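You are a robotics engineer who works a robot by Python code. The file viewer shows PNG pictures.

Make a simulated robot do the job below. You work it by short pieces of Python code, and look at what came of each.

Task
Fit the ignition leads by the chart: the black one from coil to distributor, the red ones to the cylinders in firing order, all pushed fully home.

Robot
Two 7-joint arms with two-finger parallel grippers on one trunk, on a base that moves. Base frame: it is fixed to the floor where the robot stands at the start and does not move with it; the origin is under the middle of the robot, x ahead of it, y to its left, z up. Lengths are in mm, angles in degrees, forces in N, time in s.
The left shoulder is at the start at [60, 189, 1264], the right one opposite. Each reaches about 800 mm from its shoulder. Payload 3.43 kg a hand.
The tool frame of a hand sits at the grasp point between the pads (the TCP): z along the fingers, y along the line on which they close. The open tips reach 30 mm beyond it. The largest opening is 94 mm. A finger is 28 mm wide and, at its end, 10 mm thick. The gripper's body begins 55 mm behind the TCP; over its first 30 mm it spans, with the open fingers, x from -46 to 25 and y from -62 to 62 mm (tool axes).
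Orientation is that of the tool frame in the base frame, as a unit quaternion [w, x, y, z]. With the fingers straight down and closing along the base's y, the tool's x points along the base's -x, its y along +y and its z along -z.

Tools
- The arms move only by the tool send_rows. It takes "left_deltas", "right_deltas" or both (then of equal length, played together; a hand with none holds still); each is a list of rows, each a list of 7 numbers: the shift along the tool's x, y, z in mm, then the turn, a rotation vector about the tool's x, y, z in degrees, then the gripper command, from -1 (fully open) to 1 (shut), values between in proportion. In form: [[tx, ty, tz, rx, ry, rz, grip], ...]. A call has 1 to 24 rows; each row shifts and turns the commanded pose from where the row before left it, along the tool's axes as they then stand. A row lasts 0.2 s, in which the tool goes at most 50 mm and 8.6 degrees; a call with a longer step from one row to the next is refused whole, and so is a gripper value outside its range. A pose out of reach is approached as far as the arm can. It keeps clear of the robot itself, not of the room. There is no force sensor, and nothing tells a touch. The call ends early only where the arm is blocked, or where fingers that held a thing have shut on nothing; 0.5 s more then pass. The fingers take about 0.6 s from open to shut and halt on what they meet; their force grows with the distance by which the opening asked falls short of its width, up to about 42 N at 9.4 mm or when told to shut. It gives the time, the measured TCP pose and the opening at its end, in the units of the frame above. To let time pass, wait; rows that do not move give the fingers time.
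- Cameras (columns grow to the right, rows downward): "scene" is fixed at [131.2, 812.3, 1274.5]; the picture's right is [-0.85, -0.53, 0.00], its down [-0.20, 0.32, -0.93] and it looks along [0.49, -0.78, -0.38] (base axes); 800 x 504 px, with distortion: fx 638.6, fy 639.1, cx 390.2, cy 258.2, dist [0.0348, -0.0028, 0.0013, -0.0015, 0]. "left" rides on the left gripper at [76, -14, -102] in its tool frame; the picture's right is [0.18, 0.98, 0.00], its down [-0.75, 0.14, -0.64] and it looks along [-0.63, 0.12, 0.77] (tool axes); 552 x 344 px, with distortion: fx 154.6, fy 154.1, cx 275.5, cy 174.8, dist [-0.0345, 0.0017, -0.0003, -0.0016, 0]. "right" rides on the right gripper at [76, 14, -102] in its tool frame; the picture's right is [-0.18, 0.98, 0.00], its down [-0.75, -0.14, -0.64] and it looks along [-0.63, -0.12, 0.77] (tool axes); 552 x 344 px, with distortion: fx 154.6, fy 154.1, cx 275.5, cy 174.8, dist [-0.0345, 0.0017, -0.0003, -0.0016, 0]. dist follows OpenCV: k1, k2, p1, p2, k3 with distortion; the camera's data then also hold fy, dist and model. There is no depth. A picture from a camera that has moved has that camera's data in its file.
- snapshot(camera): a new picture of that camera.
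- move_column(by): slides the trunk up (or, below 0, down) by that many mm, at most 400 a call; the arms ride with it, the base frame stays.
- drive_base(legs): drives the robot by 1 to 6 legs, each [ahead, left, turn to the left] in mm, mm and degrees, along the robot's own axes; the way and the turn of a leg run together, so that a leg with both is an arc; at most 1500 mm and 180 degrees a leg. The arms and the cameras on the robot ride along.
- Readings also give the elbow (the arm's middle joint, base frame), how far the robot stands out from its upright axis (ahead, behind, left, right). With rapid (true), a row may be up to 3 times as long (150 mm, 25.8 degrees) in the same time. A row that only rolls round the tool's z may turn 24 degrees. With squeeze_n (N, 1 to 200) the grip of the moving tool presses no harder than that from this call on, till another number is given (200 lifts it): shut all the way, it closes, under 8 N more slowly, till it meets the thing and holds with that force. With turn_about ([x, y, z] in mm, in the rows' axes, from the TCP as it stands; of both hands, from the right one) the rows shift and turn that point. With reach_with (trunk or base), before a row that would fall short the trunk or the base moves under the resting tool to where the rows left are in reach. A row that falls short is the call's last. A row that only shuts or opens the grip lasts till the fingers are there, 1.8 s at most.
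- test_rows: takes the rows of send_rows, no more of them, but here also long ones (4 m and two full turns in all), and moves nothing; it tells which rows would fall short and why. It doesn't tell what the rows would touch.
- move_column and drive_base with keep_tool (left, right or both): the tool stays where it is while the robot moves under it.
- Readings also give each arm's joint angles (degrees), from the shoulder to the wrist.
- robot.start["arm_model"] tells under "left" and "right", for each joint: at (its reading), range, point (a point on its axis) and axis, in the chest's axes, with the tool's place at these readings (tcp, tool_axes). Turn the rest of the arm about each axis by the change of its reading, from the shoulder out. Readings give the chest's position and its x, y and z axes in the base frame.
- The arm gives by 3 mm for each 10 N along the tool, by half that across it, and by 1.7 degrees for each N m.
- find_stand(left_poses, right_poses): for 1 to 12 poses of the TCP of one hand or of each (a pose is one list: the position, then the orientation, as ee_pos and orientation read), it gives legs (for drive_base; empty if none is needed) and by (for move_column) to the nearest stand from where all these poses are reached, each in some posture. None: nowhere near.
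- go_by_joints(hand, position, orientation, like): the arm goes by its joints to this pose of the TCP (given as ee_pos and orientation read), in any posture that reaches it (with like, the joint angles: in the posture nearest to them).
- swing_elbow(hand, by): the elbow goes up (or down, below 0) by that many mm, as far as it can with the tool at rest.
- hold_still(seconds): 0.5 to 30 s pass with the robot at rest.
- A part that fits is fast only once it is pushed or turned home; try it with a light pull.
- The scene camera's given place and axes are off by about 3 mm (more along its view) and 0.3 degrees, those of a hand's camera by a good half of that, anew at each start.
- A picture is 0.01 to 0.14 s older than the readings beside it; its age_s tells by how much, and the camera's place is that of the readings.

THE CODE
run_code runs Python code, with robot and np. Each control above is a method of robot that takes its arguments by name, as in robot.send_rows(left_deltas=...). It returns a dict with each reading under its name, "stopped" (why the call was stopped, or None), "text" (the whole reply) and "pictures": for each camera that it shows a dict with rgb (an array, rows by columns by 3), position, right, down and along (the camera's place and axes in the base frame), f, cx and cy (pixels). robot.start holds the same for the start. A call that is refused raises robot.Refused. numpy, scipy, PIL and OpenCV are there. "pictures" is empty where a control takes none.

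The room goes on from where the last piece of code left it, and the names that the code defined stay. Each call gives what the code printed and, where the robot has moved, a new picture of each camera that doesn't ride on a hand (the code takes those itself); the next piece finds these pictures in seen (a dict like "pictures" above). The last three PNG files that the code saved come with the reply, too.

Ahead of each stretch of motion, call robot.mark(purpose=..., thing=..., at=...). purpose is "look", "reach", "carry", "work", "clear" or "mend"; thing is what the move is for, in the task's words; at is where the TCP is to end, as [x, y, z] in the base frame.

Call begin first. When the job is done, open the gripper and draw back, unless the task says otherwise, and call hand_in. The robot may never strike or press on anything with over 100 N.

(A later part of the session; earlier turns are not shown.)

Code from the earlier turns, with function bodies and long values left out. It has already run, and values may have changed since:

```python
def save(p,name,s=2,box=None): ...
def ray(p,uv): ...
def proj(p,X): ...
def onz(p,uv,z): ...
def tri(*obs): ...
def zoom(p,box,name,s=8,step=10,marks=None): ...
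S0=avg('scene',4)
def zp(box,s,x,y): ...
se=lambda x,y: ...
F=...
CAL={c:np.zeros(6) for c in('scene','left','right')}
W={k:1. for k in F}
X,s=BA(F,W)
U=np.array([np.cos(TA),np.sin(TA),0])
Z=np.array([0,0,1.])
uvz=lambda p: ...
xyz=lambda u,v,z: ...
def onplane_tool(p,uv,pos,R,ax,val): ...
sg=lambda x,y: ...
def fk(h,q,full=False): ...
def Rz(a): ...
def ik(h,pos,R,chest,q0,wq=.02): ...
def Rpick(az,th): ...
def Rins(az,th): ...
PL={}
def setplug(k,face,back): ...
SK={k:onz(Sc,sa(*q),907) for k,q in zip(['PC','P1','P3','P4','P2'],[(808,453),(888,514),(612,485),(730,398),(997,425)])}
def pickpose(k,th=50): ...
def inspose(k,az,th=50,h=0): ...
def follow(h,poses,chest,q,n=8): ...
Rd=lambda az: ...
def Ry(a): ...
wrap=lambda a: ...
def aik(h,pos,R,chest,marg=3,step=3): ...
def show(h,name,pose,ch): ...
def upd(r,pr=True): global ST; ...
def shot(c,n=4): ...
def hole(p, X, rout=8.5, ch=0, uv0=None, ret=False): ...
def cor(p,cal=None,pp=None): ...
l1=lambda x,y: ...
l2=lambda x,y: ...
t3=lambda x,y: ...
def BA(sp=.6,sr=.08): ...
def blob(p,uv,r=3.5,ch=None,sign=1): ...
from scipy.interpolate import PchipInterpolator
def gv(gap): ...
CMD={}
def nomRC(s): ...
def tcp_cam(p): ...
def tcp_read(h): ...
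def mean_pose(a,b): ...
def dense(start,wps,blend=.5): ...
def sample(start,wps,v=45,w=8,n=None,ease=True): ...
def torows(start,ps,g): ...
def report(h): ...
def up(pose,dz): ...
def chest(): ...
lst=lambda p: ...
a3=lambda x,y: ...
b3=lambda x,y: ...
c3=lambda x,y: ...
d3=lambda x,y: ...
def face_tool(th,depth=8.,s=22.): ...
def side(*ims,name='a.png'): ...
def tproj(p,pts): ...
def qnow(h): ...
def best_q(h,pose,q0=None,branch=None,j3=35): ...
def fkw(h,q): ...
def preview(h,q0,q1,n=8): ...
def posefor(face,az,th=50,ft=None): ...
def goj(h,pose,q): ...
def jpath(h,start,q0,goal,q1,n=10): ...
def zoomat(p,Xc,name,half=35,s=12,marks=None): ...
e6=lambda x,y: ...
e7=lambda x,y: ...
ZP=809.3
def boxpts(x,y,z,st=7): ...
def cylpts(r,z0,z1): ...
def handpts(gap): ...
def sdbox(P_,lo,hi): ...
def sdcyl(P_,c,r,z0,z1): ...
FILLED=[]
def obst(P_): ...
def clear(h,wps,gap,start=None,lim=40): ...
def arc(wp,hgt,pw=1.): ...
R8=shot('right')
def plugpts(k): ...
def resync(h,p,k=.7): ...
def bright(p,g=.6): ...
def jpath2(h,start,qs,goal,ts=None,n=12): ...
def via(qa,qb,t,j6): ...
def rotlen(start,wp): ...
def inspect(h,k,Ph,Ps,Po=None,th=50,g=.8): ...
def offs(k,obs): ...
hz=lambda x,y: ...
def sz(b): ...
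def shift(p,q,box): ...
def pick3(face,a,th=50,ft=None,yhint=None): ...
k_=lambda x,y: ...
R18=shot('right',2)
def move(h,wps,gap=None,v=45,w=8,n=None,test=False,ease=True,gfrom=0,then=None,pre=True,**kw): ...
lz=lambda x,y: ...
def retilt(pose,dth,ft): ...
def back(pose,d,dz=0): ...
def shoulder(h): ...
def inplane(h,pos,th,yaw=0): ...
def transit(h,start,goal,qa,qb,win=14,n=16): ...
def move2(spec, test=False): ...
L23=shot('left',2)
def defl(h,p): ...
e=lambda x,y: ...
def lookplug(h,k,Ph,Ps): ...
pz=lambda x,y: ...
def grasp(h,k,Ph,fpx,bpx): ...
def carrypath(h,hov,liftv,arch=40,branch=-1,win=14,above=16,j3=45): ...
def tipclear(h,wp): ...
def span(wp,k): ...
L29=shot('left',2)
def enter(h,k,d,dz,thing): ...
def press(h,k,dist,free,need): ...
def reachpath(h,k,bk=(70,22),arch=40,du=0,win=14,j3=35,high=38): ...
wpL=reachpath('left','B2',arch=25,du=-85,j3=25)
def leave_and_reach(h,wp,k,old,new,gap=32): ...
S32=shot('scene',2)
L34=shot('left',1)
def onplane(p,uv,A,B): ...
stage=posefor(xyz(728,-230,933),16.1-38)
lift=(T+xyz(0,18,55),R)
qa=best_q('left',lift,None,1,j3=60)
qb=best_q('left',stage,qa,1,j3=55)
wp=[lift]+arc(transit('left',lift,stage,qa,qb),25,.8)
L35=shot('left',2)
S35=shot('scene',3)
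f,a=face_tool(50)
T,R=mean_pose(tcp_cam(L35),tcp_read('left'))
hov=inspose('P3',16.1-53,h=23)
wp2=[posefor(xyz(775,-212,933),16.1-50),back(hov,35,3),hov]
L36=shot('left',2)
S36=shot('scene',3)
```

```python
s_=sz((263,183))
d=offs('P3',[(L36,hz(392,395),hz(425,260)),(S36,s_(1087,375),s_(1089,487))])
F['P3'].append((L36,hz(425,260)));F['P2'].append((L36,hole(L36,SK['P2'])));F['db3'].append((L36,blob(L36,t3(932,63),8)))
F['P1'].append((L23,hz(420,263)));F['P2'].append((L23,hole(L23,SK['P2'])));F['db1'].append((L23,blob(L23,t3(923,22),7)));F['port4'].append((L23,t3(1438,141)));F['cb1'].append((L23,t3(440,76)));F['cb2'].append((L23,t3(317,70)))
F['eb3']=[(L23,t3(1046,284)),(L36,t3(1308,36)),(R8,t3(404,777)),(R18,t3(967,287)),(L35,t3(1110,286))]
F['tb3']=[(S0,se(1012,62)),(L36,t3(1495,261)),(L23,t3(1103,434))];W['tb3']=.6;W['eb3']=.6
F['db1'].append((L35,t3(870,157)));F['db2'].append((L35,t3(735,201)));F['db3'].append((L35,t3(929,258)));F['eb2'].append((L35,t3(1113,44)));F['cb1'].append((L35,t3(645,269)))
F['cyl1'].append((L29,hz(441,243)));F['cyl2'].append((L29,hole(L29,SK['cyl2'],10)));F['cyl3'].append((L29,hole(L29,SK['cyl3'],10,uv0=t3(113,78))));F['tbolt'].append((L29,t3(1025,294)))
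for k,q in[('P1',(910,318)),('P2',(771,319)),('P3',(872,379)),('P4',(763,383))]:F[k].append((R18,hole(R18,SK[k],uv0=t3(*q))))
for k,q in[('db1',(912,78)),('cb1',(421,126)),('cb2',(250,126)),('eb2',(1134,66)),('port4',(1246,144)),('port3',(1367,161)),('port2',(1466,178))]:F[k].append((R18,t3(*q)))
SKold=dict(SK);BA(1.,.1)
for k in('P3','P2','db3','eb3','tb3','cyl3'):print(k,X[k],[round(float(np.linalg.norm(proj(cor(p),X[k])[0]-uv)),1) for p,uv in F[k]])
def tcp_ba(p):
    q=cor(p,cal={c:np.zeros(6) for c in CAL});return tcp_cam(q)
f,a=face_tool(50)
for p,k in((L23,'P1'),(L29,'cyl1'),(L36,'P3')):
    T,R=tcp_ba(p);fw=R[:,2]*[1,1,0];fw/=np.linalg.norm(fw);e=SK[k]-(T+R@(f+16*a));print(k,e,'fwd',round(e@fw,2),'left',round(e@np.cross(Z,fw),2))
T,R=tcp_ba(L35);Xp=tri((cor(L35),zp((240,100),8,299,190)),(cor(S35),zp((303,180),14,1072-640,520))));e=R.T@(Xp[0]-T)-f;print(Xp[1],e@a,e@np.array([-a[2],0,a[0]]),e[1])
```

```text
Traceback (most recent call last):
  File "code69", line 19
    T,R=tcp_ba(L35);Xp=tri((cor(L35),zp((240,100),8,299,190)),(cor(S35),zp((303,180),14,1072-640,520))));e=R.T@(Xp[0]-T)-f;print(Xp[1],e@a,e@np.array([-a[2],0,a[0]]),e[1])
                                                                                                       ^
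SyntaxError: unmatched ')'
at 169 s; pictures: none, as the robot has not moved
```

```python
s_=sz((263,183))
d=offs('P3',[(L36,hz(392,395),hz(425,260)),(S36,s_(1087,375),s_(1089,487))])
F['P3'].append((L36,hz(425,260)));F['P2'].append((L36,hole(L36,SK['P2'])));F['db3'].append((L36,blob(L36,t3(932,63),8)))
F['P1'].append((L23,hz(420,263)));F['P2'].append((L23,hole(L23,SK['P2'])));F['db1'].append((L23,t3(923,22)));F['port4'].append((L23,t3(1438,141)));F['cb1'].append((L23,t3(440,76)));F['cb2'].append((L23,t3(317,70)))
F['eb3']=[(L23,t3(1046,284)),(L36,t3(1308,36)),(R8,t3(404,777)),(R18,t3(967,287)),(L35,t3(1110,286))]
F['tb3']=[(S0,se(1012,62)),(L36,t3(1495,261)),(L23,t3(1103,434))];W['tb3']=.6;W['eb3']=.6
F['db1'].append((L35,t3(870,157)));F['db2'].append((L35,t3(735,201)));F['db3'].append((L35,t3(929,258)));F['eb2'].append((L35,t3(1113,44)));F['cb1'].append((L35,t3(645,269)))
F['cyl1'].append((L29,hz(441,243)));F['cyl2'].append((L29,hole(L29,SK['cyl2'],10)));F['cyl3'].append((L29,t3(113,78)));F['tbolt'].append((L29,t3(1025,294)))
for k,q in[('P1',(910,318)),('P2',(771,319)),('P3',(872,379)),('P4',(763,383))]:F[k].append((R18,hole(R18,SK[k],uv0=t3(*q))))
for k,q in[('db1',(912,78)),('cb1',(421,126)),('cb2',(250,126)),('eb2',(1134,66)),('port4',(1246,144)),('port3',(1367,161)),('port2',(1466,178))]:F[k].append((R18,t3(*q)))
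SKold=dict(SK);BA(1.,.1)
for k in('P3','P2','db3','eb3','tb3','cyl3'):print(k,X[k],[round(float(np.linalg.norm(proj(cor(p),X[k])[0]-uv)),1) for p,uv in F[k]])
def tcp_ba(p):
    q=cor(p,cal={c:np.zeros(6) for c in CAL});return tcp_cam(q)
f,a=face_tool(50)
for p,k in((L23,'P1'),(L29,'cyl1'),(L36,'P3')):
    T,R=tcp_ba(p);fw=R[:,2]*[1,1,0];fw/=np.linalg.norm(fw);e=SK[k]-(T+R@(f+16*a));print(k,e,'fwd',round(e@fw,2),'left',round(e@np.cross(Z,fw),2))
T,R=tcp_ba(L35);Xp=tri((cor(L35),zp((240,100),8,299,190)),(cor(S35),zp((303,180),14,1072-640,520)));e=R.T@(Xp[0]-T)-f;print(Xp[1],e@a,e@np.array([-a[2],0,a[0]]),e[1])
```

```text
lateral [1.1, 0.6] shift [-0.76, 1.75]
{'scene': array([-0.1 ,  1.29,  2.77, -0.16,  0.22,  0.06]), 'left': array([ 0.53,  0.43,  0.52, -0.3 ,  0.31,  0.01]), 'right': array([-0.23,  0.3 ,  3.69, -0.26,  0.08, -0.06])} 83.30309845301821 266
left [-1.88 -0.22  0.02 -0.01 -0.05 -0.06]
right [ 0.15  0.37 -0.28 -0.03  0.05  0.03]
left [ 0.67  0.14  0.11 -0.02  0.01  0.01]
left [ 0.55  0.04  0.27 -0.02  0.04 -0.02]
right [-0.06 -0.03  0.46 -0.01  0.03 -0.06]
right [-0.35  0.16  0.28 -0.01 -0.06 -0.  ]
left [ 1.03 -0.4   0.05  0.02 -0.01 -0.01]
left [-0.73 -0.08 -0.39  0.02 -0.    0.03]
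left [-0.72  1.08  0.4  -0.03 -0.03  0.02]
left [-0.39 -0.82  1.03  0.03  0.03 -0.01]
left [ 1.31  0.61 -0.41 -0.02  0.04  0.  ]
left [-0.13  0.1  -0.56  0.01 -0.02 -0.  ]
right [ 0.03 -0.09 -0.05  0.01 -0.02  0.  ]
left [ 0.31  0.01 -0.1  -0.02  0.03  0.02]
right [ 0.08 -0.21  0.2   0.01  0.01  0.01]
PC [856.2 -57.4 905.1] [0.7 0.6 0.8]
P1 [823.  -39.1 905.1] [0.7 0.6 0.8]
P3 [874.5 -24.3 905.1] [0.8 0.6 0.8]
P4 [889.5 -75.7 905.1] [0.8 0.7 0.8]
P2 [838.  -90.6 905.1] [0.7 0.6 0.8]
coil [ 924.7 -223.8  925.2] [1.  0.8 0.8]
cyl1 [755.  360.7 904.1] [1.  1.  0.9]
cyl2 [777.5 283.9 904.1] [0.9 0.9 0.9]
cyl3 [799.9 207.  904.1] [0.8 0.8 0.9]
cyl4 [822.3 130.2 904.1] [0.8 0.8 0.9]
P3 [874.5 -24.3 905.1] [0.2, 0.1, 0.1, 0.3, 0.2]
P2 [838.  -90.6 905.1] [0.1, 0.1, 0.1, 0.2, 0.1, 0.0]
db3 [881.9  -8.8 808.1] [0.1, 0.4, 0.2, 0.2]
eb3 [909.7  94.6 808.8] [0.1, 0.3, 0.3, 0.5, 0.9]
tb3 [876.3 117.7 898.8] [0.1, 0.1, 0.4]
cyl3 [799.9 207.  904.1] [0.1, 0.1, 0.2, 0.1]
P1 [-0.6  0.1 -7.9] fwd -0.59 left 0.18
cyl1 [  0.3   3.  -10.9] fwd 2.07 left 2.18
P3 [ 0.2  1.2 -8.1] fwd -0.57 left 1.03
[0.3, 0.3] 12.084812540782439 0.5110793038606752 -0.3954288895361988
at 169 s; pictures: none, as the robot has not moved
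```

```python
for k in F:
    r_=[round(float(np.linalg.norm(proj(cor(p),X[k])[0]-uv)),1) for p,uv in F[k]]
    if max(r_)>1.2:print(k,r_,[p['cam'][0] for p,_ in F[k]])
free=defl('left',L36)
L37,S37=enter('left','P3',np.array([-.33,1.56,0]),13.5,'red lead 3 into its distributor post');print(defl('left',L37)-free)
inspect('left','P3',L37,S37)
```

```text
cyl2 [0.1, 0.1, 12.3] ['s', 'l', 'l']
left t 170.0 pos [854.6  -9.8 948. ] err [-1.3 -1.   2.1] rot [ 0.1 -0.4  0.1] gap 14.9 q [-7.1, 32.0, 61.9, 40.1, 80.3, 35.7, -113.4] chest 1152.1
[-0.5  0.5  2.6]
2.2170431405290856
scene box 263 183
at 170 s; pictures: scene, a.png
```

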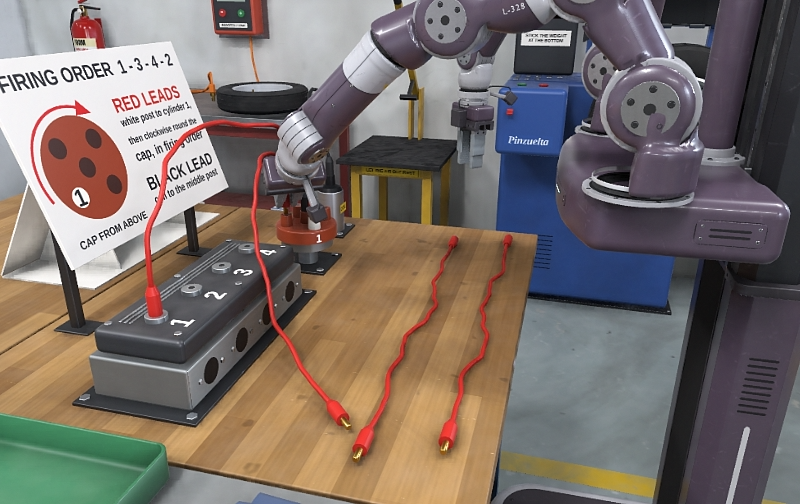

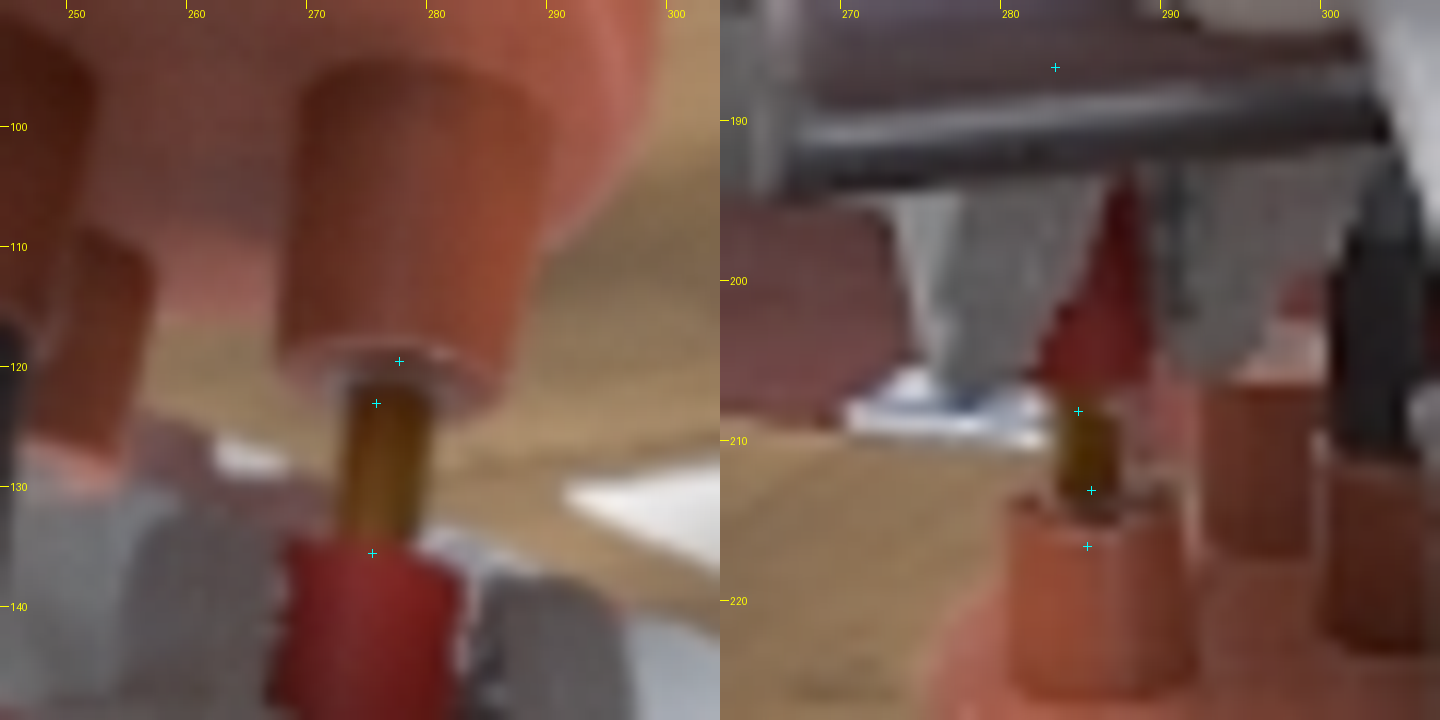

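```python
F['cyl2'][2]=(L29,t3(574,233))
La,Lb,S38=press('left','P3',23.3,free,12.3)
```

```text
left t 171.5 pos [854.8 -10.1 933.9] err [-1.6 -0.8 11.3] rot [ 0.2 -1.4  0.3] gap 15.0 q [-6.9, 35.2, 62.7, 37.0, 82.5, 36.2, -115.9] chest 1152.9
give 11.0 travel 14.5
left t 172.4 pos [855.3 -10.3 934.3] err [-0.6 -1.5 -1.3] rot [ 0.2 -0.1 -0.1] gap 14.9 q [-7.0, 33.9, 62.5, 38.5, 81.0, 35.7, -114.4] chest 1152.6
pull -1.8 (-0.125, 1.625, 0.976)
scene box 263 183
at 172 s; pictures: scene, b.png, a.png
```

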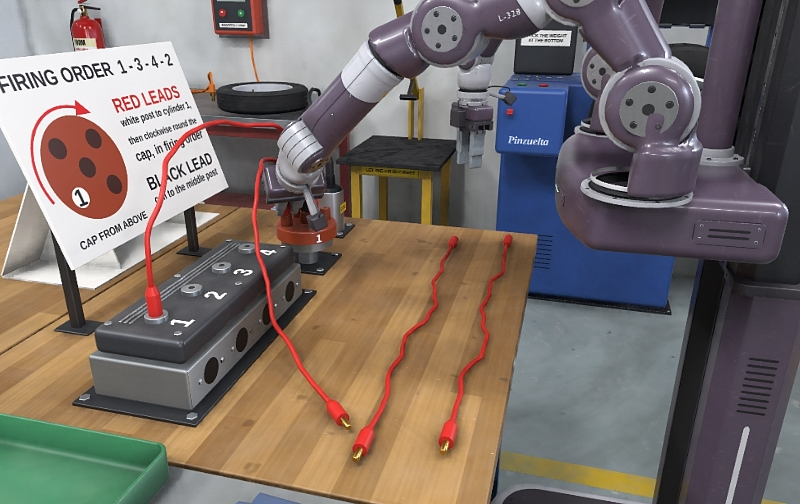

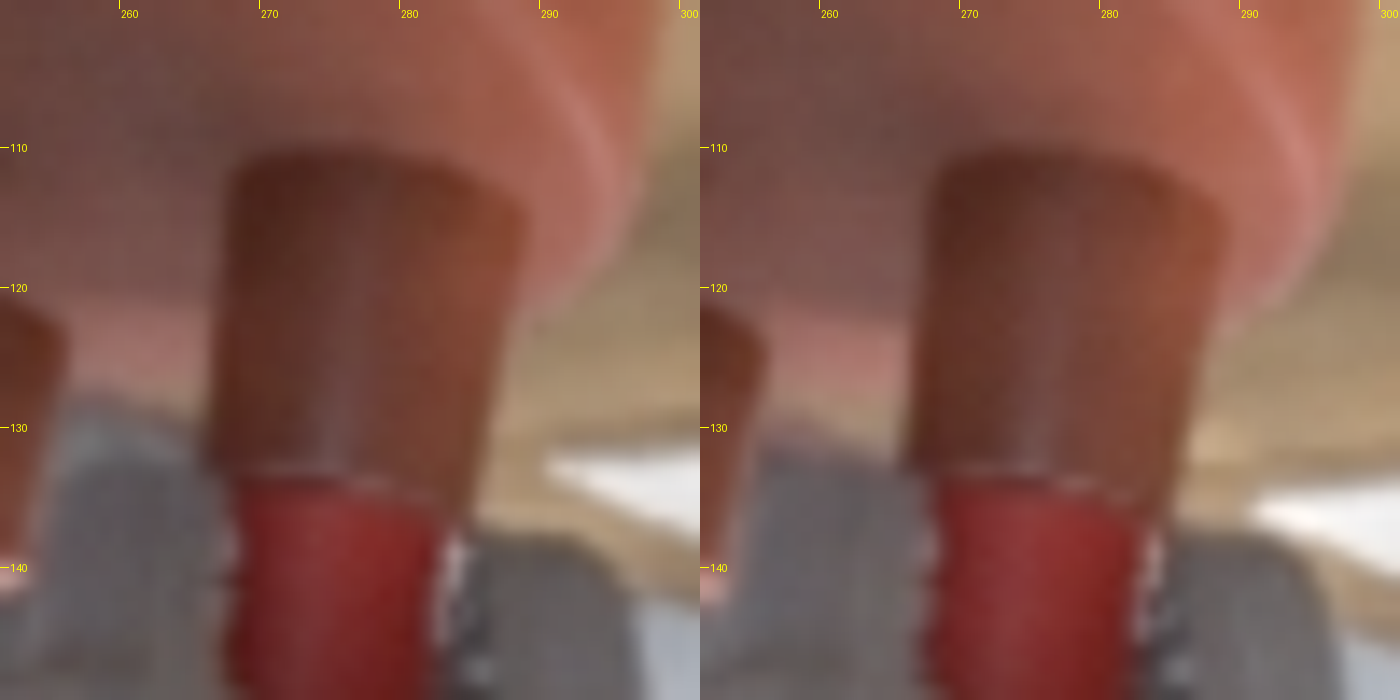

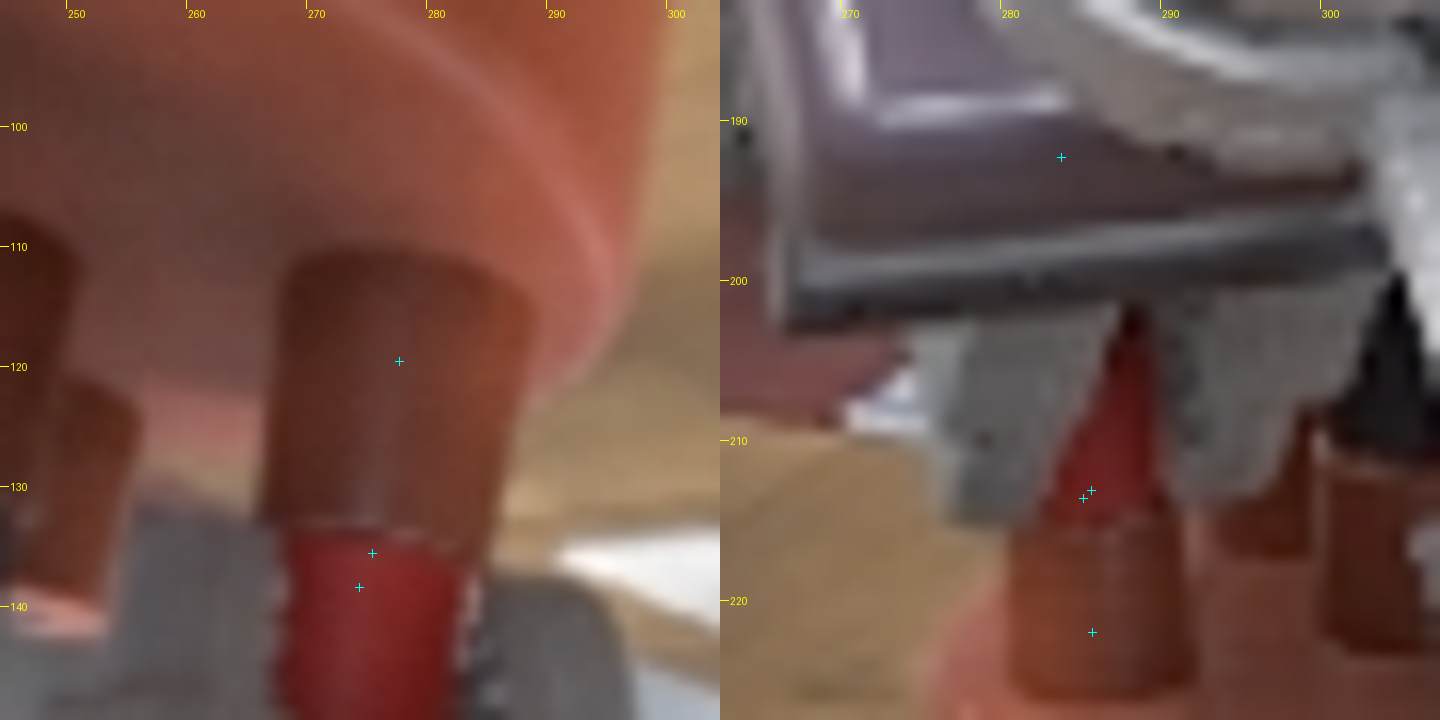

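```python
FILLED.append('P3');zoom(S38,(305,380,385,470),'a.png',10);
```

```text
at 172 s; pictures: a.png
```

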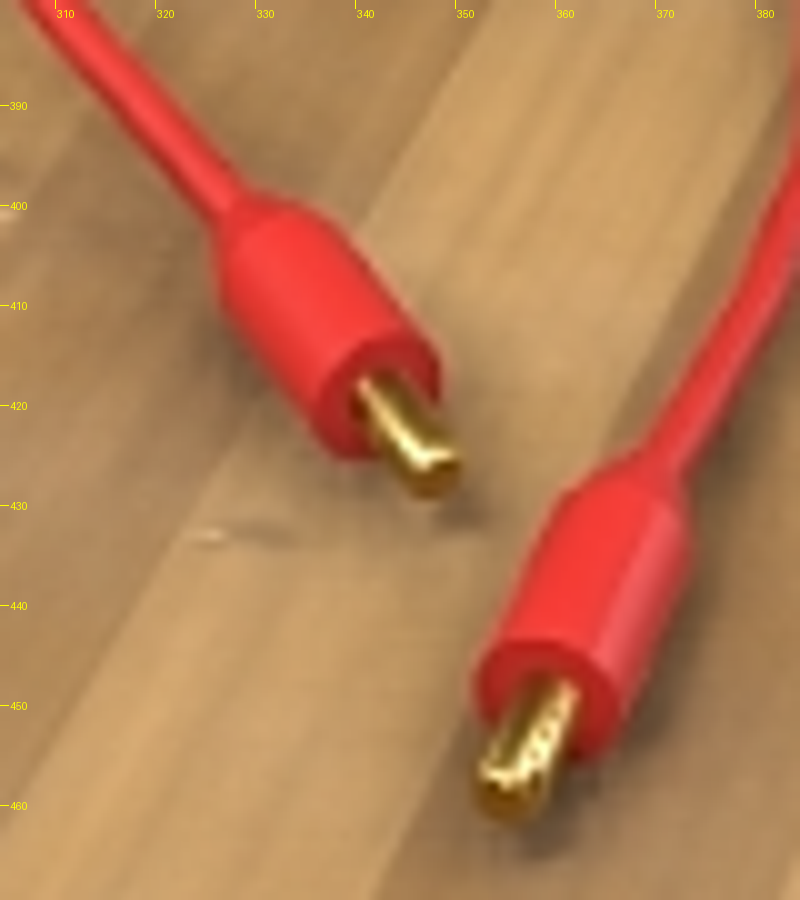

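```python
CALold={c:v.copy() for c,v in CAL.items()};BA(1.,.1)
Sc=cor(S38);e=lambda x,y:zp((305,380),10,x,y)
t_,f_,b_=[onz(Sc,e(*q),ZP) for q in[(436,478),(378,398),(240,210)]];print(np.linalg.norm(t_-f_),np.linalg.norm(b_-f_));setplug('B1',f_,b_);print(PL['B1'],uvz(f_))
print('C1',[uvz(onz(Sc,e(*q),ZP)) for q in[(510,800),(548,698),(660,465)]])
r1=back(CMD['left'],75,15);pre=up(pickpose('B1'),38)
qa=best_q('left',r1,None,1,j3=60);qb=best_q('left',up(pre,25),qa,1,j3=45);preview('left',qa,qb)
wpL=[r1]+arc(transit('left',r1,up(pre,25),qa,qb),35)+[pre]
wpL=[(p-U*65*np.sin(np.pi*min(1,i/16)**.8),R) for i,(p,R) in enumerate(wpL)]
for p,R in wpL[::2]:print(uvz(p),uvz(p+R@[-46,0,-70]))
print(rotlen(CMD['left'],wpL));clear('left',wpL,26);move('left',wpL,gap=36,test=True,then=[pickpose('B1')])
```

```text
{'scene': array([-0.19,  1.36,  2.94, -0.16,  0.23,  0.05]), 'left': array([ 0.57,  0.42,  0.52, -0.31,  0.3 ,  0.01]), 'right': array([-0.23,  0.31,  3.7 , -0.26,  0.08, -0.06])} 34.676818874889825 266
left [-1.84 -0.24  0.05 -0.01 -0.05 -0.06]
right [ 0.16  0.37 -0.28 -0.03  0.05  0.03]
left [ 0.66  0.12  0.13 -0.02  0.02  0.01]
left [ 0.55  0.03  0.26 -0.02  0.04 -0.02]
right [-0.07 -0.03  0.47 -0.01  0.03 -0.06]
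right [-0.35  0.16  0.28 -0.01 -0.06 -0.  ]
left [ 1.02 -0.4   0.07  0.02 -0.01 -0.01]
left [-0.76 -0.07 -0.4   0.02  0.    0.03]
left [-0.64  1.24  0.37 -0.03 -0.05  0.03]
left [-0.41 -0.85  1.01  0.03  0.03 -0.01]
left [ 1.3   0.58 -0.43 -0.02  0.04  0.  ]
left [-0.14  0.11 -0.56  0.01 -0.02 -0.  ]
right [ 0.03 -0.09 -0.05  0.01 -0.02  0.  ]
left [ 0.31  0.   -0.1  -0.02  0.03  0.02]
right [ 0.08 -0.21  0.2   0.01  0.01  0.01]
PC [856.3 -57.4 905.1] [0.7 0.6 0.8]
P1 [823.1 -39.1 905.1] [0.7 0.6 0.8]
P3 [874.6 -24.3 905.1] [0.8 0.6 0.8]
P4 [889.5 -75.7 905.1] [0.8 0.7 0.8]
P2 [838.  -90.6 905.1] [0.7 0.6 0.8]
coil [ 924.7 -223.8  925.2] [1.  0.8 0.8]
cyl1 [754.9 360.7 904.1] [1.  1.  0.9]
cyl2 [777.4 283.9 904.1] [0.9 0.9 0.9]
cyl3 [799.9 207.  904.1] [0.8 0.8 0.9]
cyl4 [822.4 130.2 904.1] [0.8 0.7 0.9]
16.839475371843644 42.30385467659244
(array([509.8, 310.3, 809.3]), np.float64(149.50175555955389)) [575.8 156.8 809.3]
C1 [array([538.5, 218.8, 809.3]), array([539.8, 202. , 809.3]), array([540.1, 159.8, 809.3])]
Traceback (most recent call last):
  File "code74", line 7, in <module>
    qa=best_q('left',r1,None,1,j3=60);qb=best_q('left',up(pre,25),qa,1,j3=45);preview('left',qa,qb)
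                                         ~~~~~~^^^^^^^^^^^^^^^^^^^^^^^^^^^^^^
  File "code22", line 9, in best_q
    return Q[np.argmin(c)]
             ~~~~~~~~~^^^
ValueError: attempt to get argmin of an empty sequence
at 172 s; pictures: none, as the robot has not moved
```

```python
for th in(50,55,58):
    for dz in(0,100):
        ch=(chest()[0]+dz*Z,chest()[1])
        show('left','th%d dz%d'%(th,dz),pickpose('B1',th),ch);show('left','   pre',up(pickpose('B1',th),45),ch)
for th in(50,55,58): clear('left',[inspose('cyl3',22,th,h=-3)],17,start=inspose('cyl3',22,th,h=10))
```

```text
left th50 dz0 -1 9 [ 14.  43.  83.   7. 143. -72. 137.] [ 14.  60.  20.  77. 135. -54. 155.]
left    pre -1 9 [ 14.  32.  86.  12. 144. -75. 135.] [ 14.  53.  20.  81. 137. -56. 152.]
left th50 dz100 1 1 [ 14.  81.  12.  66. -46.  52. -23.] [ 14.  81.  12.  66. -46.  52. -23.]
left th50 dz100 -1 7 [ 14.  68.  63.  11. 141. -65. 143.] [ 14.  81.  12.  66. 134. -52. 157.]
left    pre 1 1 [ 14.  73.  12.  75. -46.  52. -23.] [ 14.  73.  12.  75. -46.  52. -23.]
left    pre -1 8 [ 14.  56.  72.  11. 142. -67. 141.] [ 14.  73.  12.  75. 134. -52. 157.]
left th55 dz0 1 3 [ 16.  49.  38.  67. -41.  51. -30.] [ 16.  66.   3.  91. -45.  47. -25.]
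left th55 dz0 -1 10 [ 16.  38.  87.   9. 146. -68. 135.] [ 16.  66.   3.  91. 135. -47. 155.]
left    pre 1 2 [ 16.  48.  24.  82. -41.  51. -31.] [ 16.  61.  -1.  97. -43.  49. -28.]
left    pre -1 10 [ 16.  27.  88.  14. 147. -70. 133.] [ 16.  61.  -1.  97. 137. -49. 152.]
left th55 dz100 1 4 [ 16.  66.  45.  43. -41.  51. -30.] [ 16.  83.   3.  77. -47.  45. -22.]
left th55 dz100 -1 8 [ 16.  63.  69.  10. 144. -60. 140.] [ 16.  83.   3.  77. 133. -45. 158.]
left    pre 1 5 [ 16.  57.  45.  52. -41.  51. -30.] [ 16.  85. -17.  95. -47.  45. -22.]
left    pre -1 10 [ 16.  51.  77.  11. 145. -63. 138.] [ 16.  85. -17.  95. 133. -45. 158.]
left th58 dz0 1 4 [ 17.  43.  50.  58. -39.  50. -35.] [ 17.  62.   9.  90. -44.  44. -27.]
left th58 dz0 -1 10 [ 17.  35.  88.   9. 148. -65. 133.] [ 17.  62.   9.  90. 136. -44. 153.]
left    pre 1 3 [ 17.  40.  39.  72. -39.  50. -35.] [ 17.  57.   4.  96. -42.  46. -30.]
left    pre -1 10 [ 17.  25.  90.  15. 149. -68. 131.] [ 17.  57.   4.  96. 138. -46. 150.]
left th58 dz100 1 5 [ 17.  61.  56.  34. -39.  50. -35.] [ 17.  77.  12.  74. -46.  42. -24.]
left th58 dz100 -1 8 [ 17.  60.  72.  10. 145. -58. 138.] [ 17.  77.  12.  74. 134. -42. 156.]
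left    pre 1 5 [ 17.  51.  56.  44. -39.  50. -35.] [ 17.  72.   6.  85. -46.  42. -24.]
left    pre -1 9 [ 17.  48.  80.  11. 146. -60. 137.] [ 17.  72.   6.  85. 134. -42. 156.]
{'engine': (4.2, 'fing', '2/2')}
{'engine': (2.8, 'fing', '2/2')}
{'engine': (2.1, 'fing', '2/2')}
at 172 s; pictures: none, as the robot has not moved
```

```python
TH=56
def face_tool(th=None,depth=8.,s=None):
    th=TH if th in(None,50) else th;s=22+(th-50)/3 if s is None else s
    t=np.radians(th);a=np.array([np.sin(t),0,np.cos(t)]);up_=np.array([np.cos(t),0,-np.sin(t)])
    return np.array([-13,0,29.5])+depth*up_+s*a,a
def pickpose(k):
    R=Rpick(PL[k][1],TH);return PL[k][0]-R@face_tool()[0],R
def inspose(k,az,h=0):
    R=Rins(az,TH);return SK[k]+h*Z-R@face_tool()[0],R
def posefor(face,az):
    R=Rins(az,TH);return np.array(face)-R@face_tool()[0],R
pre=up(pickpose('B1'),38);top_=(pre[0]+22*Z,Rpick(PL['B1'][1]-4,TH+4))
qa=best_q('left',r1,None,1,j3=60);qb=best_q('left',top_,qa,1,j3=35);preview('left',qa,qb)
wpL=[r1]+arc(transit('left',r1,top_,qa,qb),35)+[pre]
wpL=[(p-U*45*np.sin(np.pi*min(1,i/16)**.8),R) for i,(p,R) in enumerate(wpL)]
for p,R in wpL[::2]:print(uvz(p),uvz(p+R@[-46,0,-70]))
print(rotlen(CMD['left'],wpL));clear('left',wpL,26);move('left',wpL,gap=36,test=True,then=[pickpose('B1')])
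```

```text
[   1.   24.   60.   59.   87.   39. -129.] -> [ 17.  36.  38.  77. -39.  48. -38.]
 tip [ 786.5 -201.1  903.4] pin dir [-0.06, 0.08, -0.99] cam [684.  -65.1 954.2] wrist [ 680.4  -60.6 1082.9]
 tip [ 749.9 -178.6  879.6] pin dir [-0.2, 0.16, -0.97] cam [664.8 -41.2 953.7] wrist [ 680.5  -45.8 1081.5]
 tip [ 712.  -146.4  859.1] pin dir [-0.33, 0.25, -0.91] cam [645.6 -13.8 957.1] wrist [ 679.9  -31.  1080.2]
 tip [ 675.2 -105.4  843.7] pin dir [-0.45, 0.37, -0.81] cam [627.9  15.9 964.7] wrist [ 678.6  -16.2 1078.7]
 tip [641.3 -57.  834.5] pin dir [-0.54, 0.48, -0.69] cam [612.6  46.4 976.2] wrist [ 676.6   -1.5 1077.2]
 tip [612.3  -3.  832.5] pin dir [-0.6, 0.58, -0.54] cam [600.3  76.4 991. ] wrist [ 673.8   13.1 1075.7]
 tip [589.8  54.2 837.5] pin dir [-0.64, 0.67, -0.39] cam [ 591.3  104.7 1007.9] wrist [ 670.4   27.6 1074.1]
 tip [575.1 112.4 849.1] pin dir [-0.65, 0.73, -0.22] cam [ 585.3  130.3 1025.6] wrist [ 666.3   41.8 1072.5]
 tip [568.9 169.  866.3] pin dir [-0.63, 0.77, -0.07] cam [ 581.7  153.1 1042.8] wrist [ 661.5   55.9 1070.9]
[ 774.7 -185.9  950.6] [ 760.2 -166.7 1030.9]
[ 721.  -166.3  942.3] [ 719.7 -152.1 1024.9]
[ 677.7 -138.8  934. ] [ 689.4 -132.5 1016.7]
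[ 642.3 -103.9  925.6] [ 665.8 -107.5 1005.9]
[615.5 -62.6 916.9] [648.9 -77.5 992.2]
[597.6 -16.1 908.4] [638.6 -42.8 976.5]
[588.7  33.7 901. ] [634.5  -4.5 959.8]
[588.5  84.8 895.5] [636.4  36.2 943.9]
[596.3 135.2 893. ] [643.8  77.4 930.6]
92
{'table': (38.3, 'fing', '36/36'), 'engine': (21.4, 'cam', '1/36'), 'cap': (27.2, 'fing', '1/36'), 'posts': (9.0, 'fing', '1/36'), 'plugPC': (10.2, 'fing', '1/36'), 'plugP1': (9.8, 'fing', '1/36'), 'plugP3': (1.1, 'fing', '1/36')}
15 every row is in reach
at 172 s; pictures: scene
```

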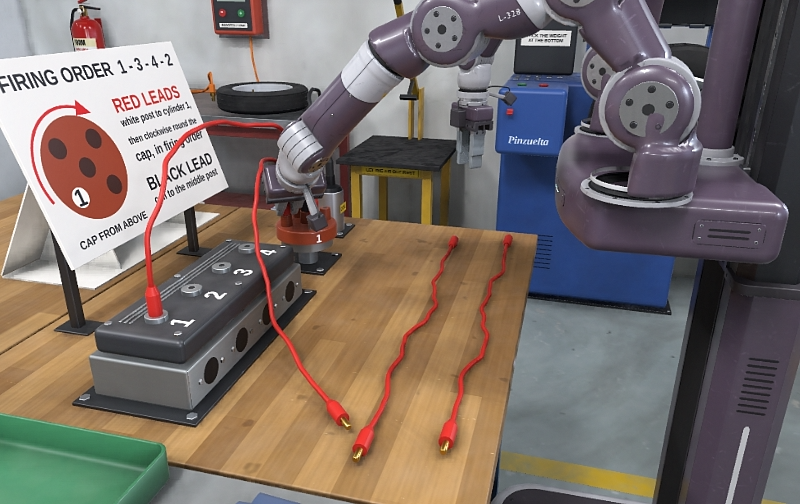

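```python
leave_and_reach('left',wpL,'B1','red lead 3, distributor end','red lead 3, cylinder end',gap=26)
L39=shot('left',2);S39=shot('scene',2);print(tcp_cam(L39)[0]-CMD['left'][0])
lookplug('left','B1',L39,S39)
```

```text
15 every row is in reach
left t 173.4 pos [856.1  -9.1 934.6] err [ 0.2 -0.3  0.8] rot [ 0.3 -0.1 -0.1] gap 26.1 q [-7.0, 34.1, 62.1, 38.5, 80.6, 35.6, -114.1] chest 1153.9
left t 177.1 pos [533.  295.  868.6] err [-2.4 -0.2 -2.4] rot [-0.  -0.1  0.3] gap 35.8 q [16.0, 35.8, 52.2, 60.2, -38.2, 54.5, -36.1] chest 1152.2
[-4.1  0.2  0.2]
scene box 312 379
at 177 s; pictures: scene, a.png, h.png
```

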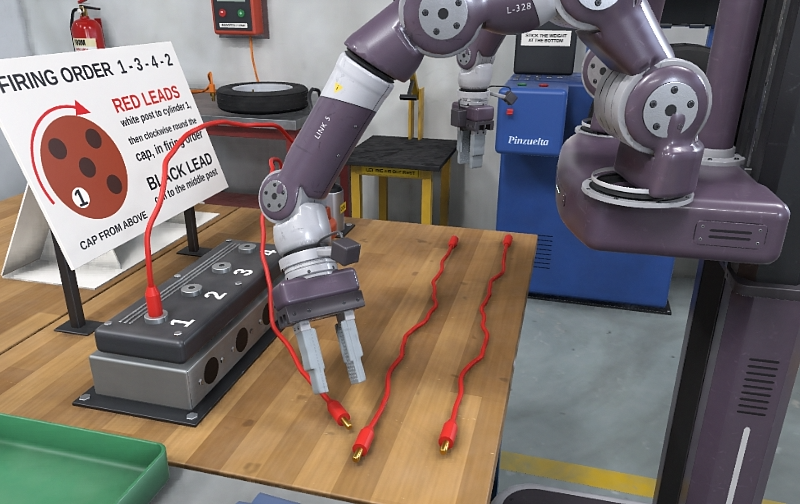

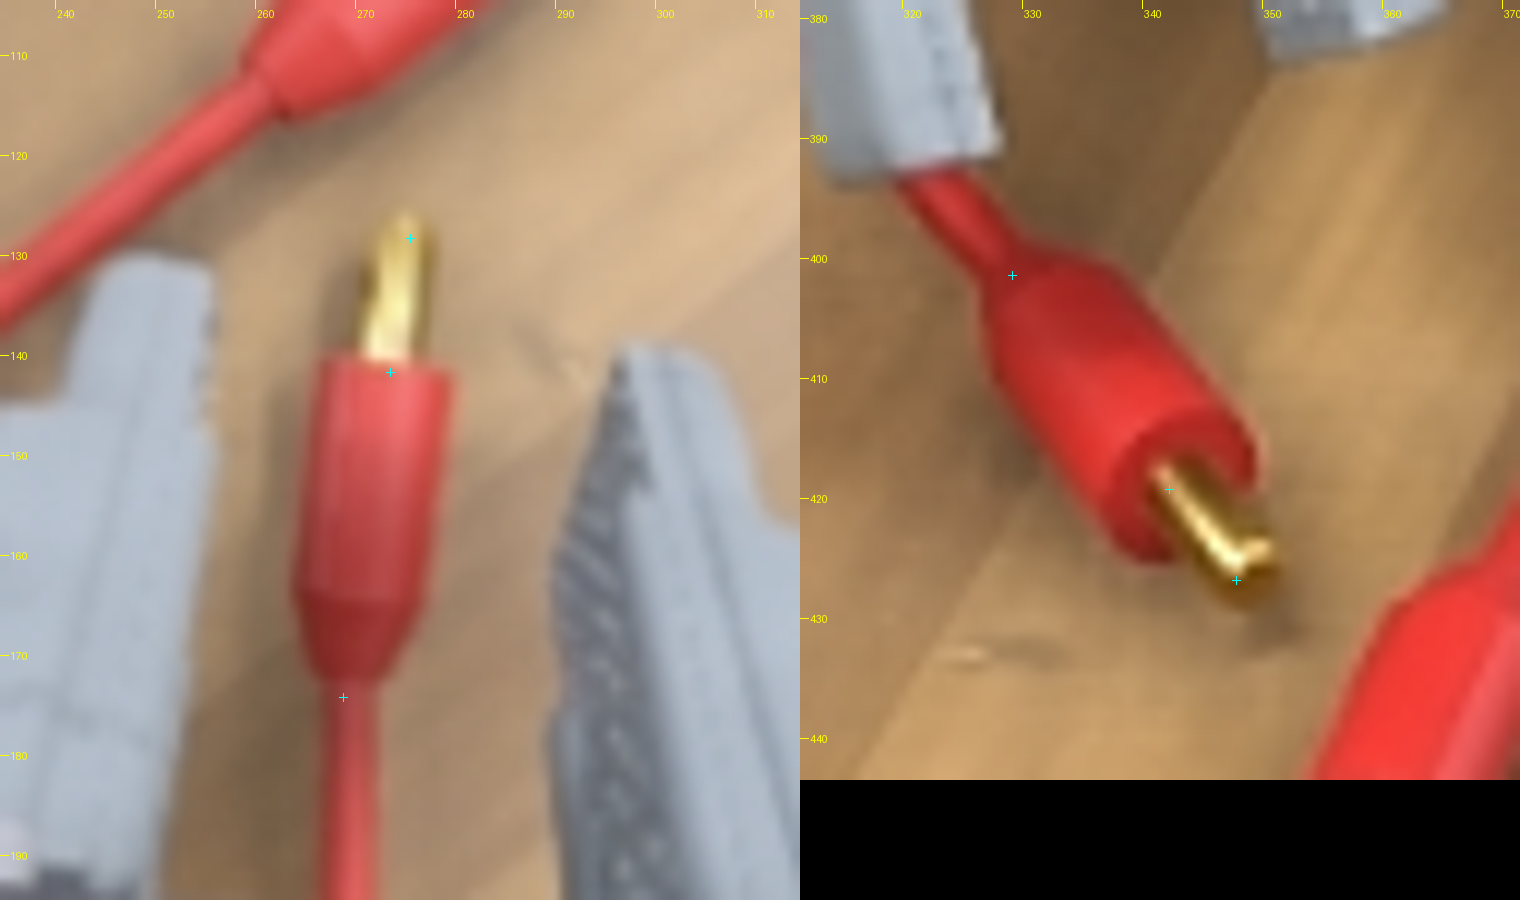

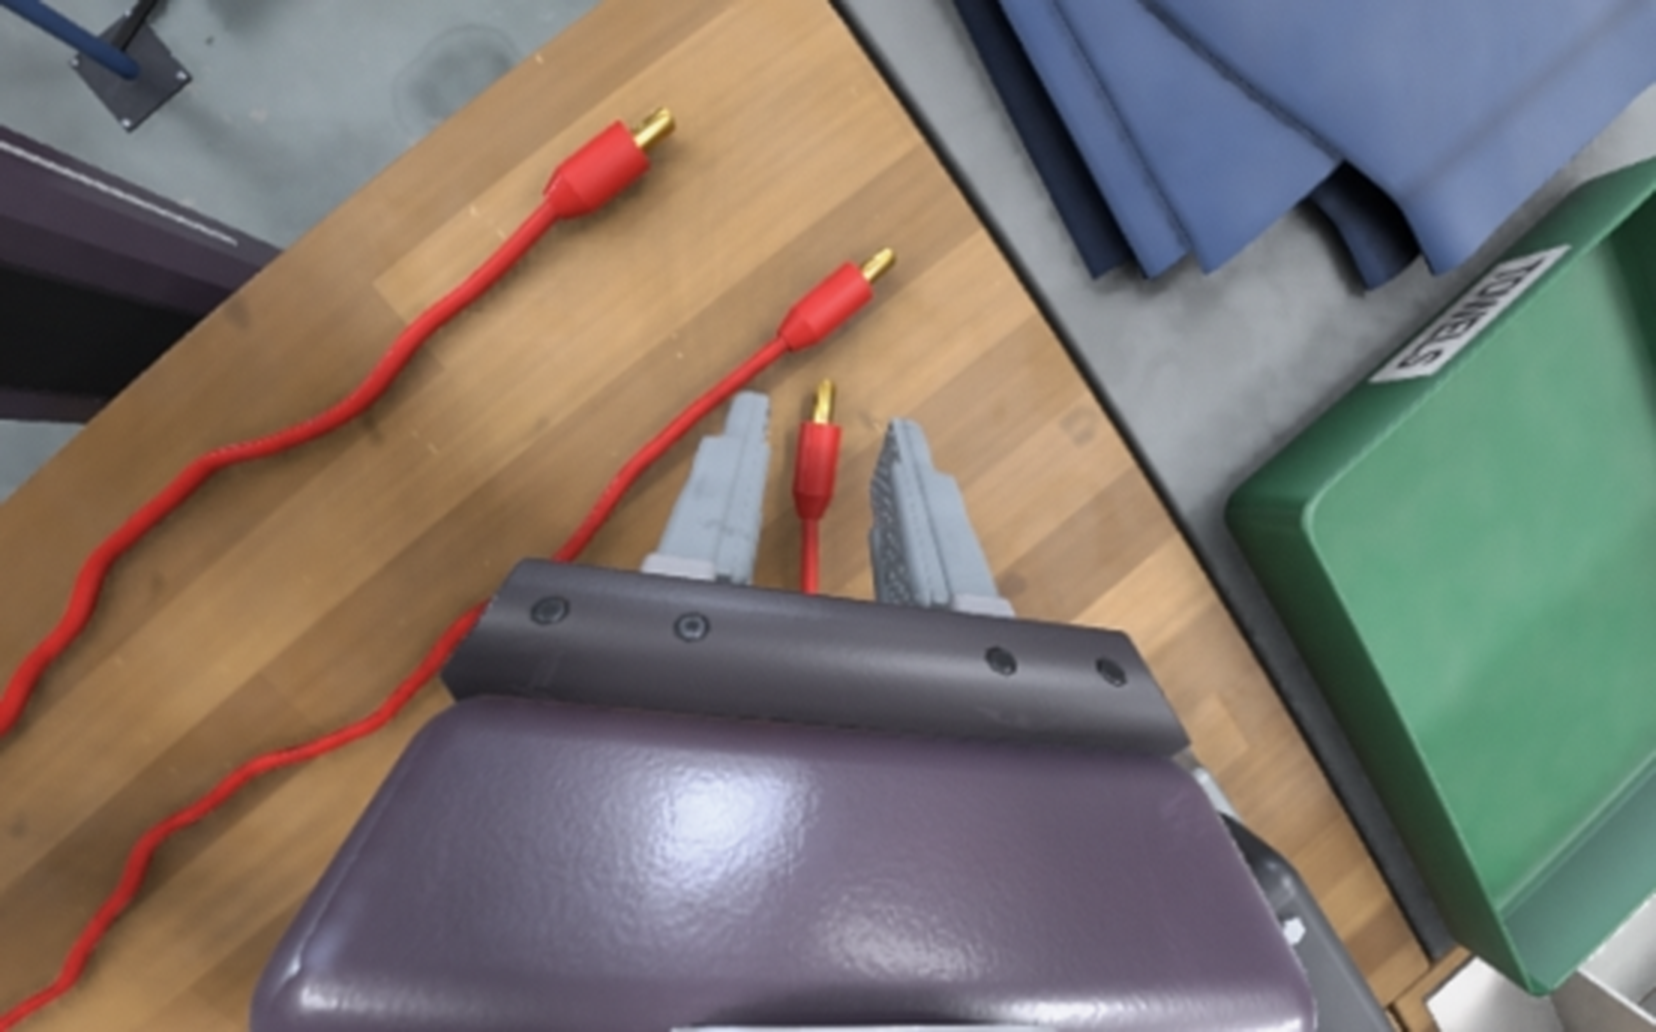

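```python
ok=grasp('left','B1',L39,(389,365),(350,680))
L40=shot('left',1);print(ok,tcp_cam(L40)[0]-CMD['left'][0]);f,a=face_tool();zoom(bright(L40,.8),(235,105,315,195),'a.png',8,marks=tproj(L40,[f,f+16*a,f-40*a]));
```

```text
(array([508.9, 310.4, 809.3]), np.float64(150.75967436057536))
left t 178.4 pos [537.7 295.8 832.4] err [ 1.   0.1 -0.6] rot [-0.  0. -0.] gap 35.8 q [15.8, 47.1, 44.1, 60.4, -39.0, 52.4, -32.2] chest 1154.2
left t 178.9 pos [537.5 294.3 833.5] err [ 0.8 -1.4  0.5] rot [ 0.1  0.1 -0.1] gap 15.5 q [15.7, 47.2, 44.1, 60.4, -38.9, 52.5, -32.2] chest 1154.2
True [ 0.3 -1.4  1.3]
at 179 s; pictures: scene, a.png
```

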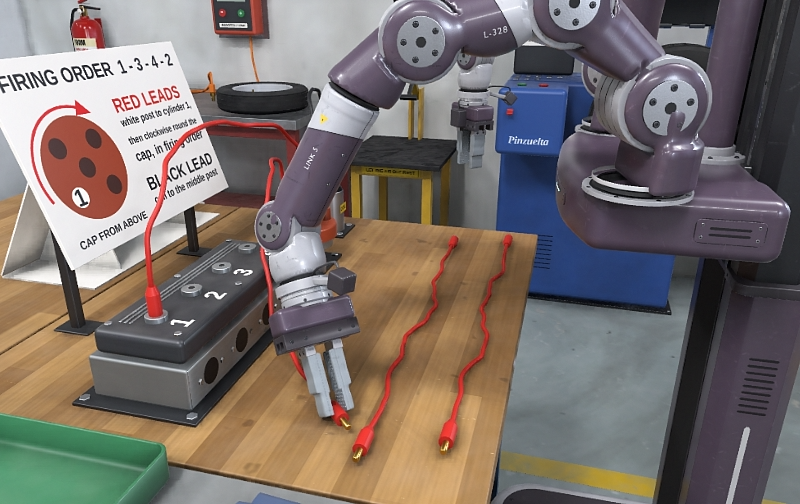

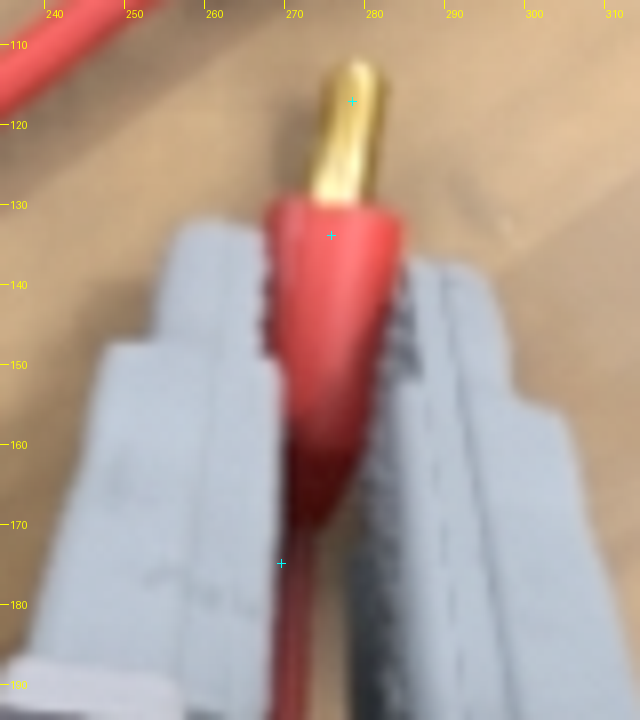

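```python
resync('left',L40,.6)
def planepose(h,face,tilt):
    d=face-shoulder(h);R=Rins(np.degrees(np.arctan2(d[1],d[0])),tilt);return face-R@face_tool()[0],R
def planepath(h,keys,n=12):
    K_=np.array(keys,float);t=np.r_[0,np.cumsum(np.linalg.norm(np.diff(K_*[1,1,1,3],axis=0),axis=1))];I=PchipInterpolator(t,K_)
    return [planepose(h,xyz(*k[:3]),k[3]) for k in I(np.linspace(0,t[-1],n))]
c=uvz(SK['cyl3']);T,R=CMD['left']
wp=[(T+xyz(8,-10,45),R)]+planepath('left',[(640,75,905,-4),(725,15,935,16),(c[0]-25,c[1]+4,c[2]+36,48),(c[0],c[1],c[2]+25,TH)]);hov=wp[-1]
for w_ in wp[::3]:print(np.round(best_q('left',w_,None,None,j3=55)))
print(rotlen(CMD['left'],wp));span(wp,'P3');clear('left',wp,17);tipclear('left',wp);move('left',wp,v=40,test=True,then=[up(hov,-38)])
```

```text
[ 14.  37.  52.  56. 145. -58. 144.]
[15. 16. 56. 61.  0. 44. -0.]
[ 9. 12. 57. 65.  0. 28. -0.]
[ 5. 12. 55. 78. -1. -2.  1.]
[  3.  21.  57.  76.  -0. -30.   0.]
137
span [451, 389, 366, 344, 325, 309, 295, 282, 271, 262, 255, 249, 244]
{'table': (8.0, 'fing', '1/40'), 'engine': (32.6, 'fing', '40/40')}
tip {'table': 13.6, 'engine': 14.1}
20 every row is in reach
at 179 s; pictures: scene
```

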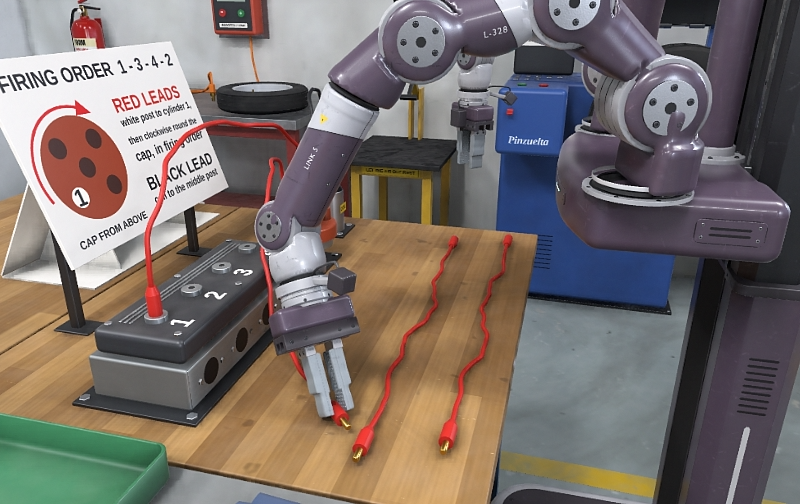

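```python
wp=[(T+xyz(8,-10,45),R)]+planepath('left',[(640,75,905,-4),(725,15,937,16),(c[0]-25,c[1]+4,c[2]+40,48),(c[0],c[1],c[2]+28,TH)]);hov=wp[-1]
robot.mark(purpose='carry',thing='red lead 3, cylinder end',at=lst(hov[0]))
move('left',wp,v=40)
L41=shot('left',2);S41=shot('scene',2);print(tcp_cam(L41)[0]-CMD['left'][0])
save(L41,'l.png',3);inspect('left','cyl3',L41,S41)
def sideview(h,Ph,Ps):
    f,a=face_tool();T,R=mean_pose(tcp_cam(Ph),tcp_read(h));zoomat(Ps,T+R@(f-12*a),'c.png',35,12,[T+R@x for x in[f,f+16*a,f-20*a,f-40*a]])
sideview('left',L41,S41)
```

```text
left t 183.5 pos [780.3 198.6 959.7] err [ 2.4  0.3 -2.1] rot [ 0.1 -0.1 -0.2] gap 15.3 q [3.8, 19.6, 59.4, 74.2, -0.5, -29.4, 0.5] chest 1154.2
[ 0.4  0.  -2.1]
scene box 199 234
at 184 s; pictures: scene, l.png, a.png, c.png
```

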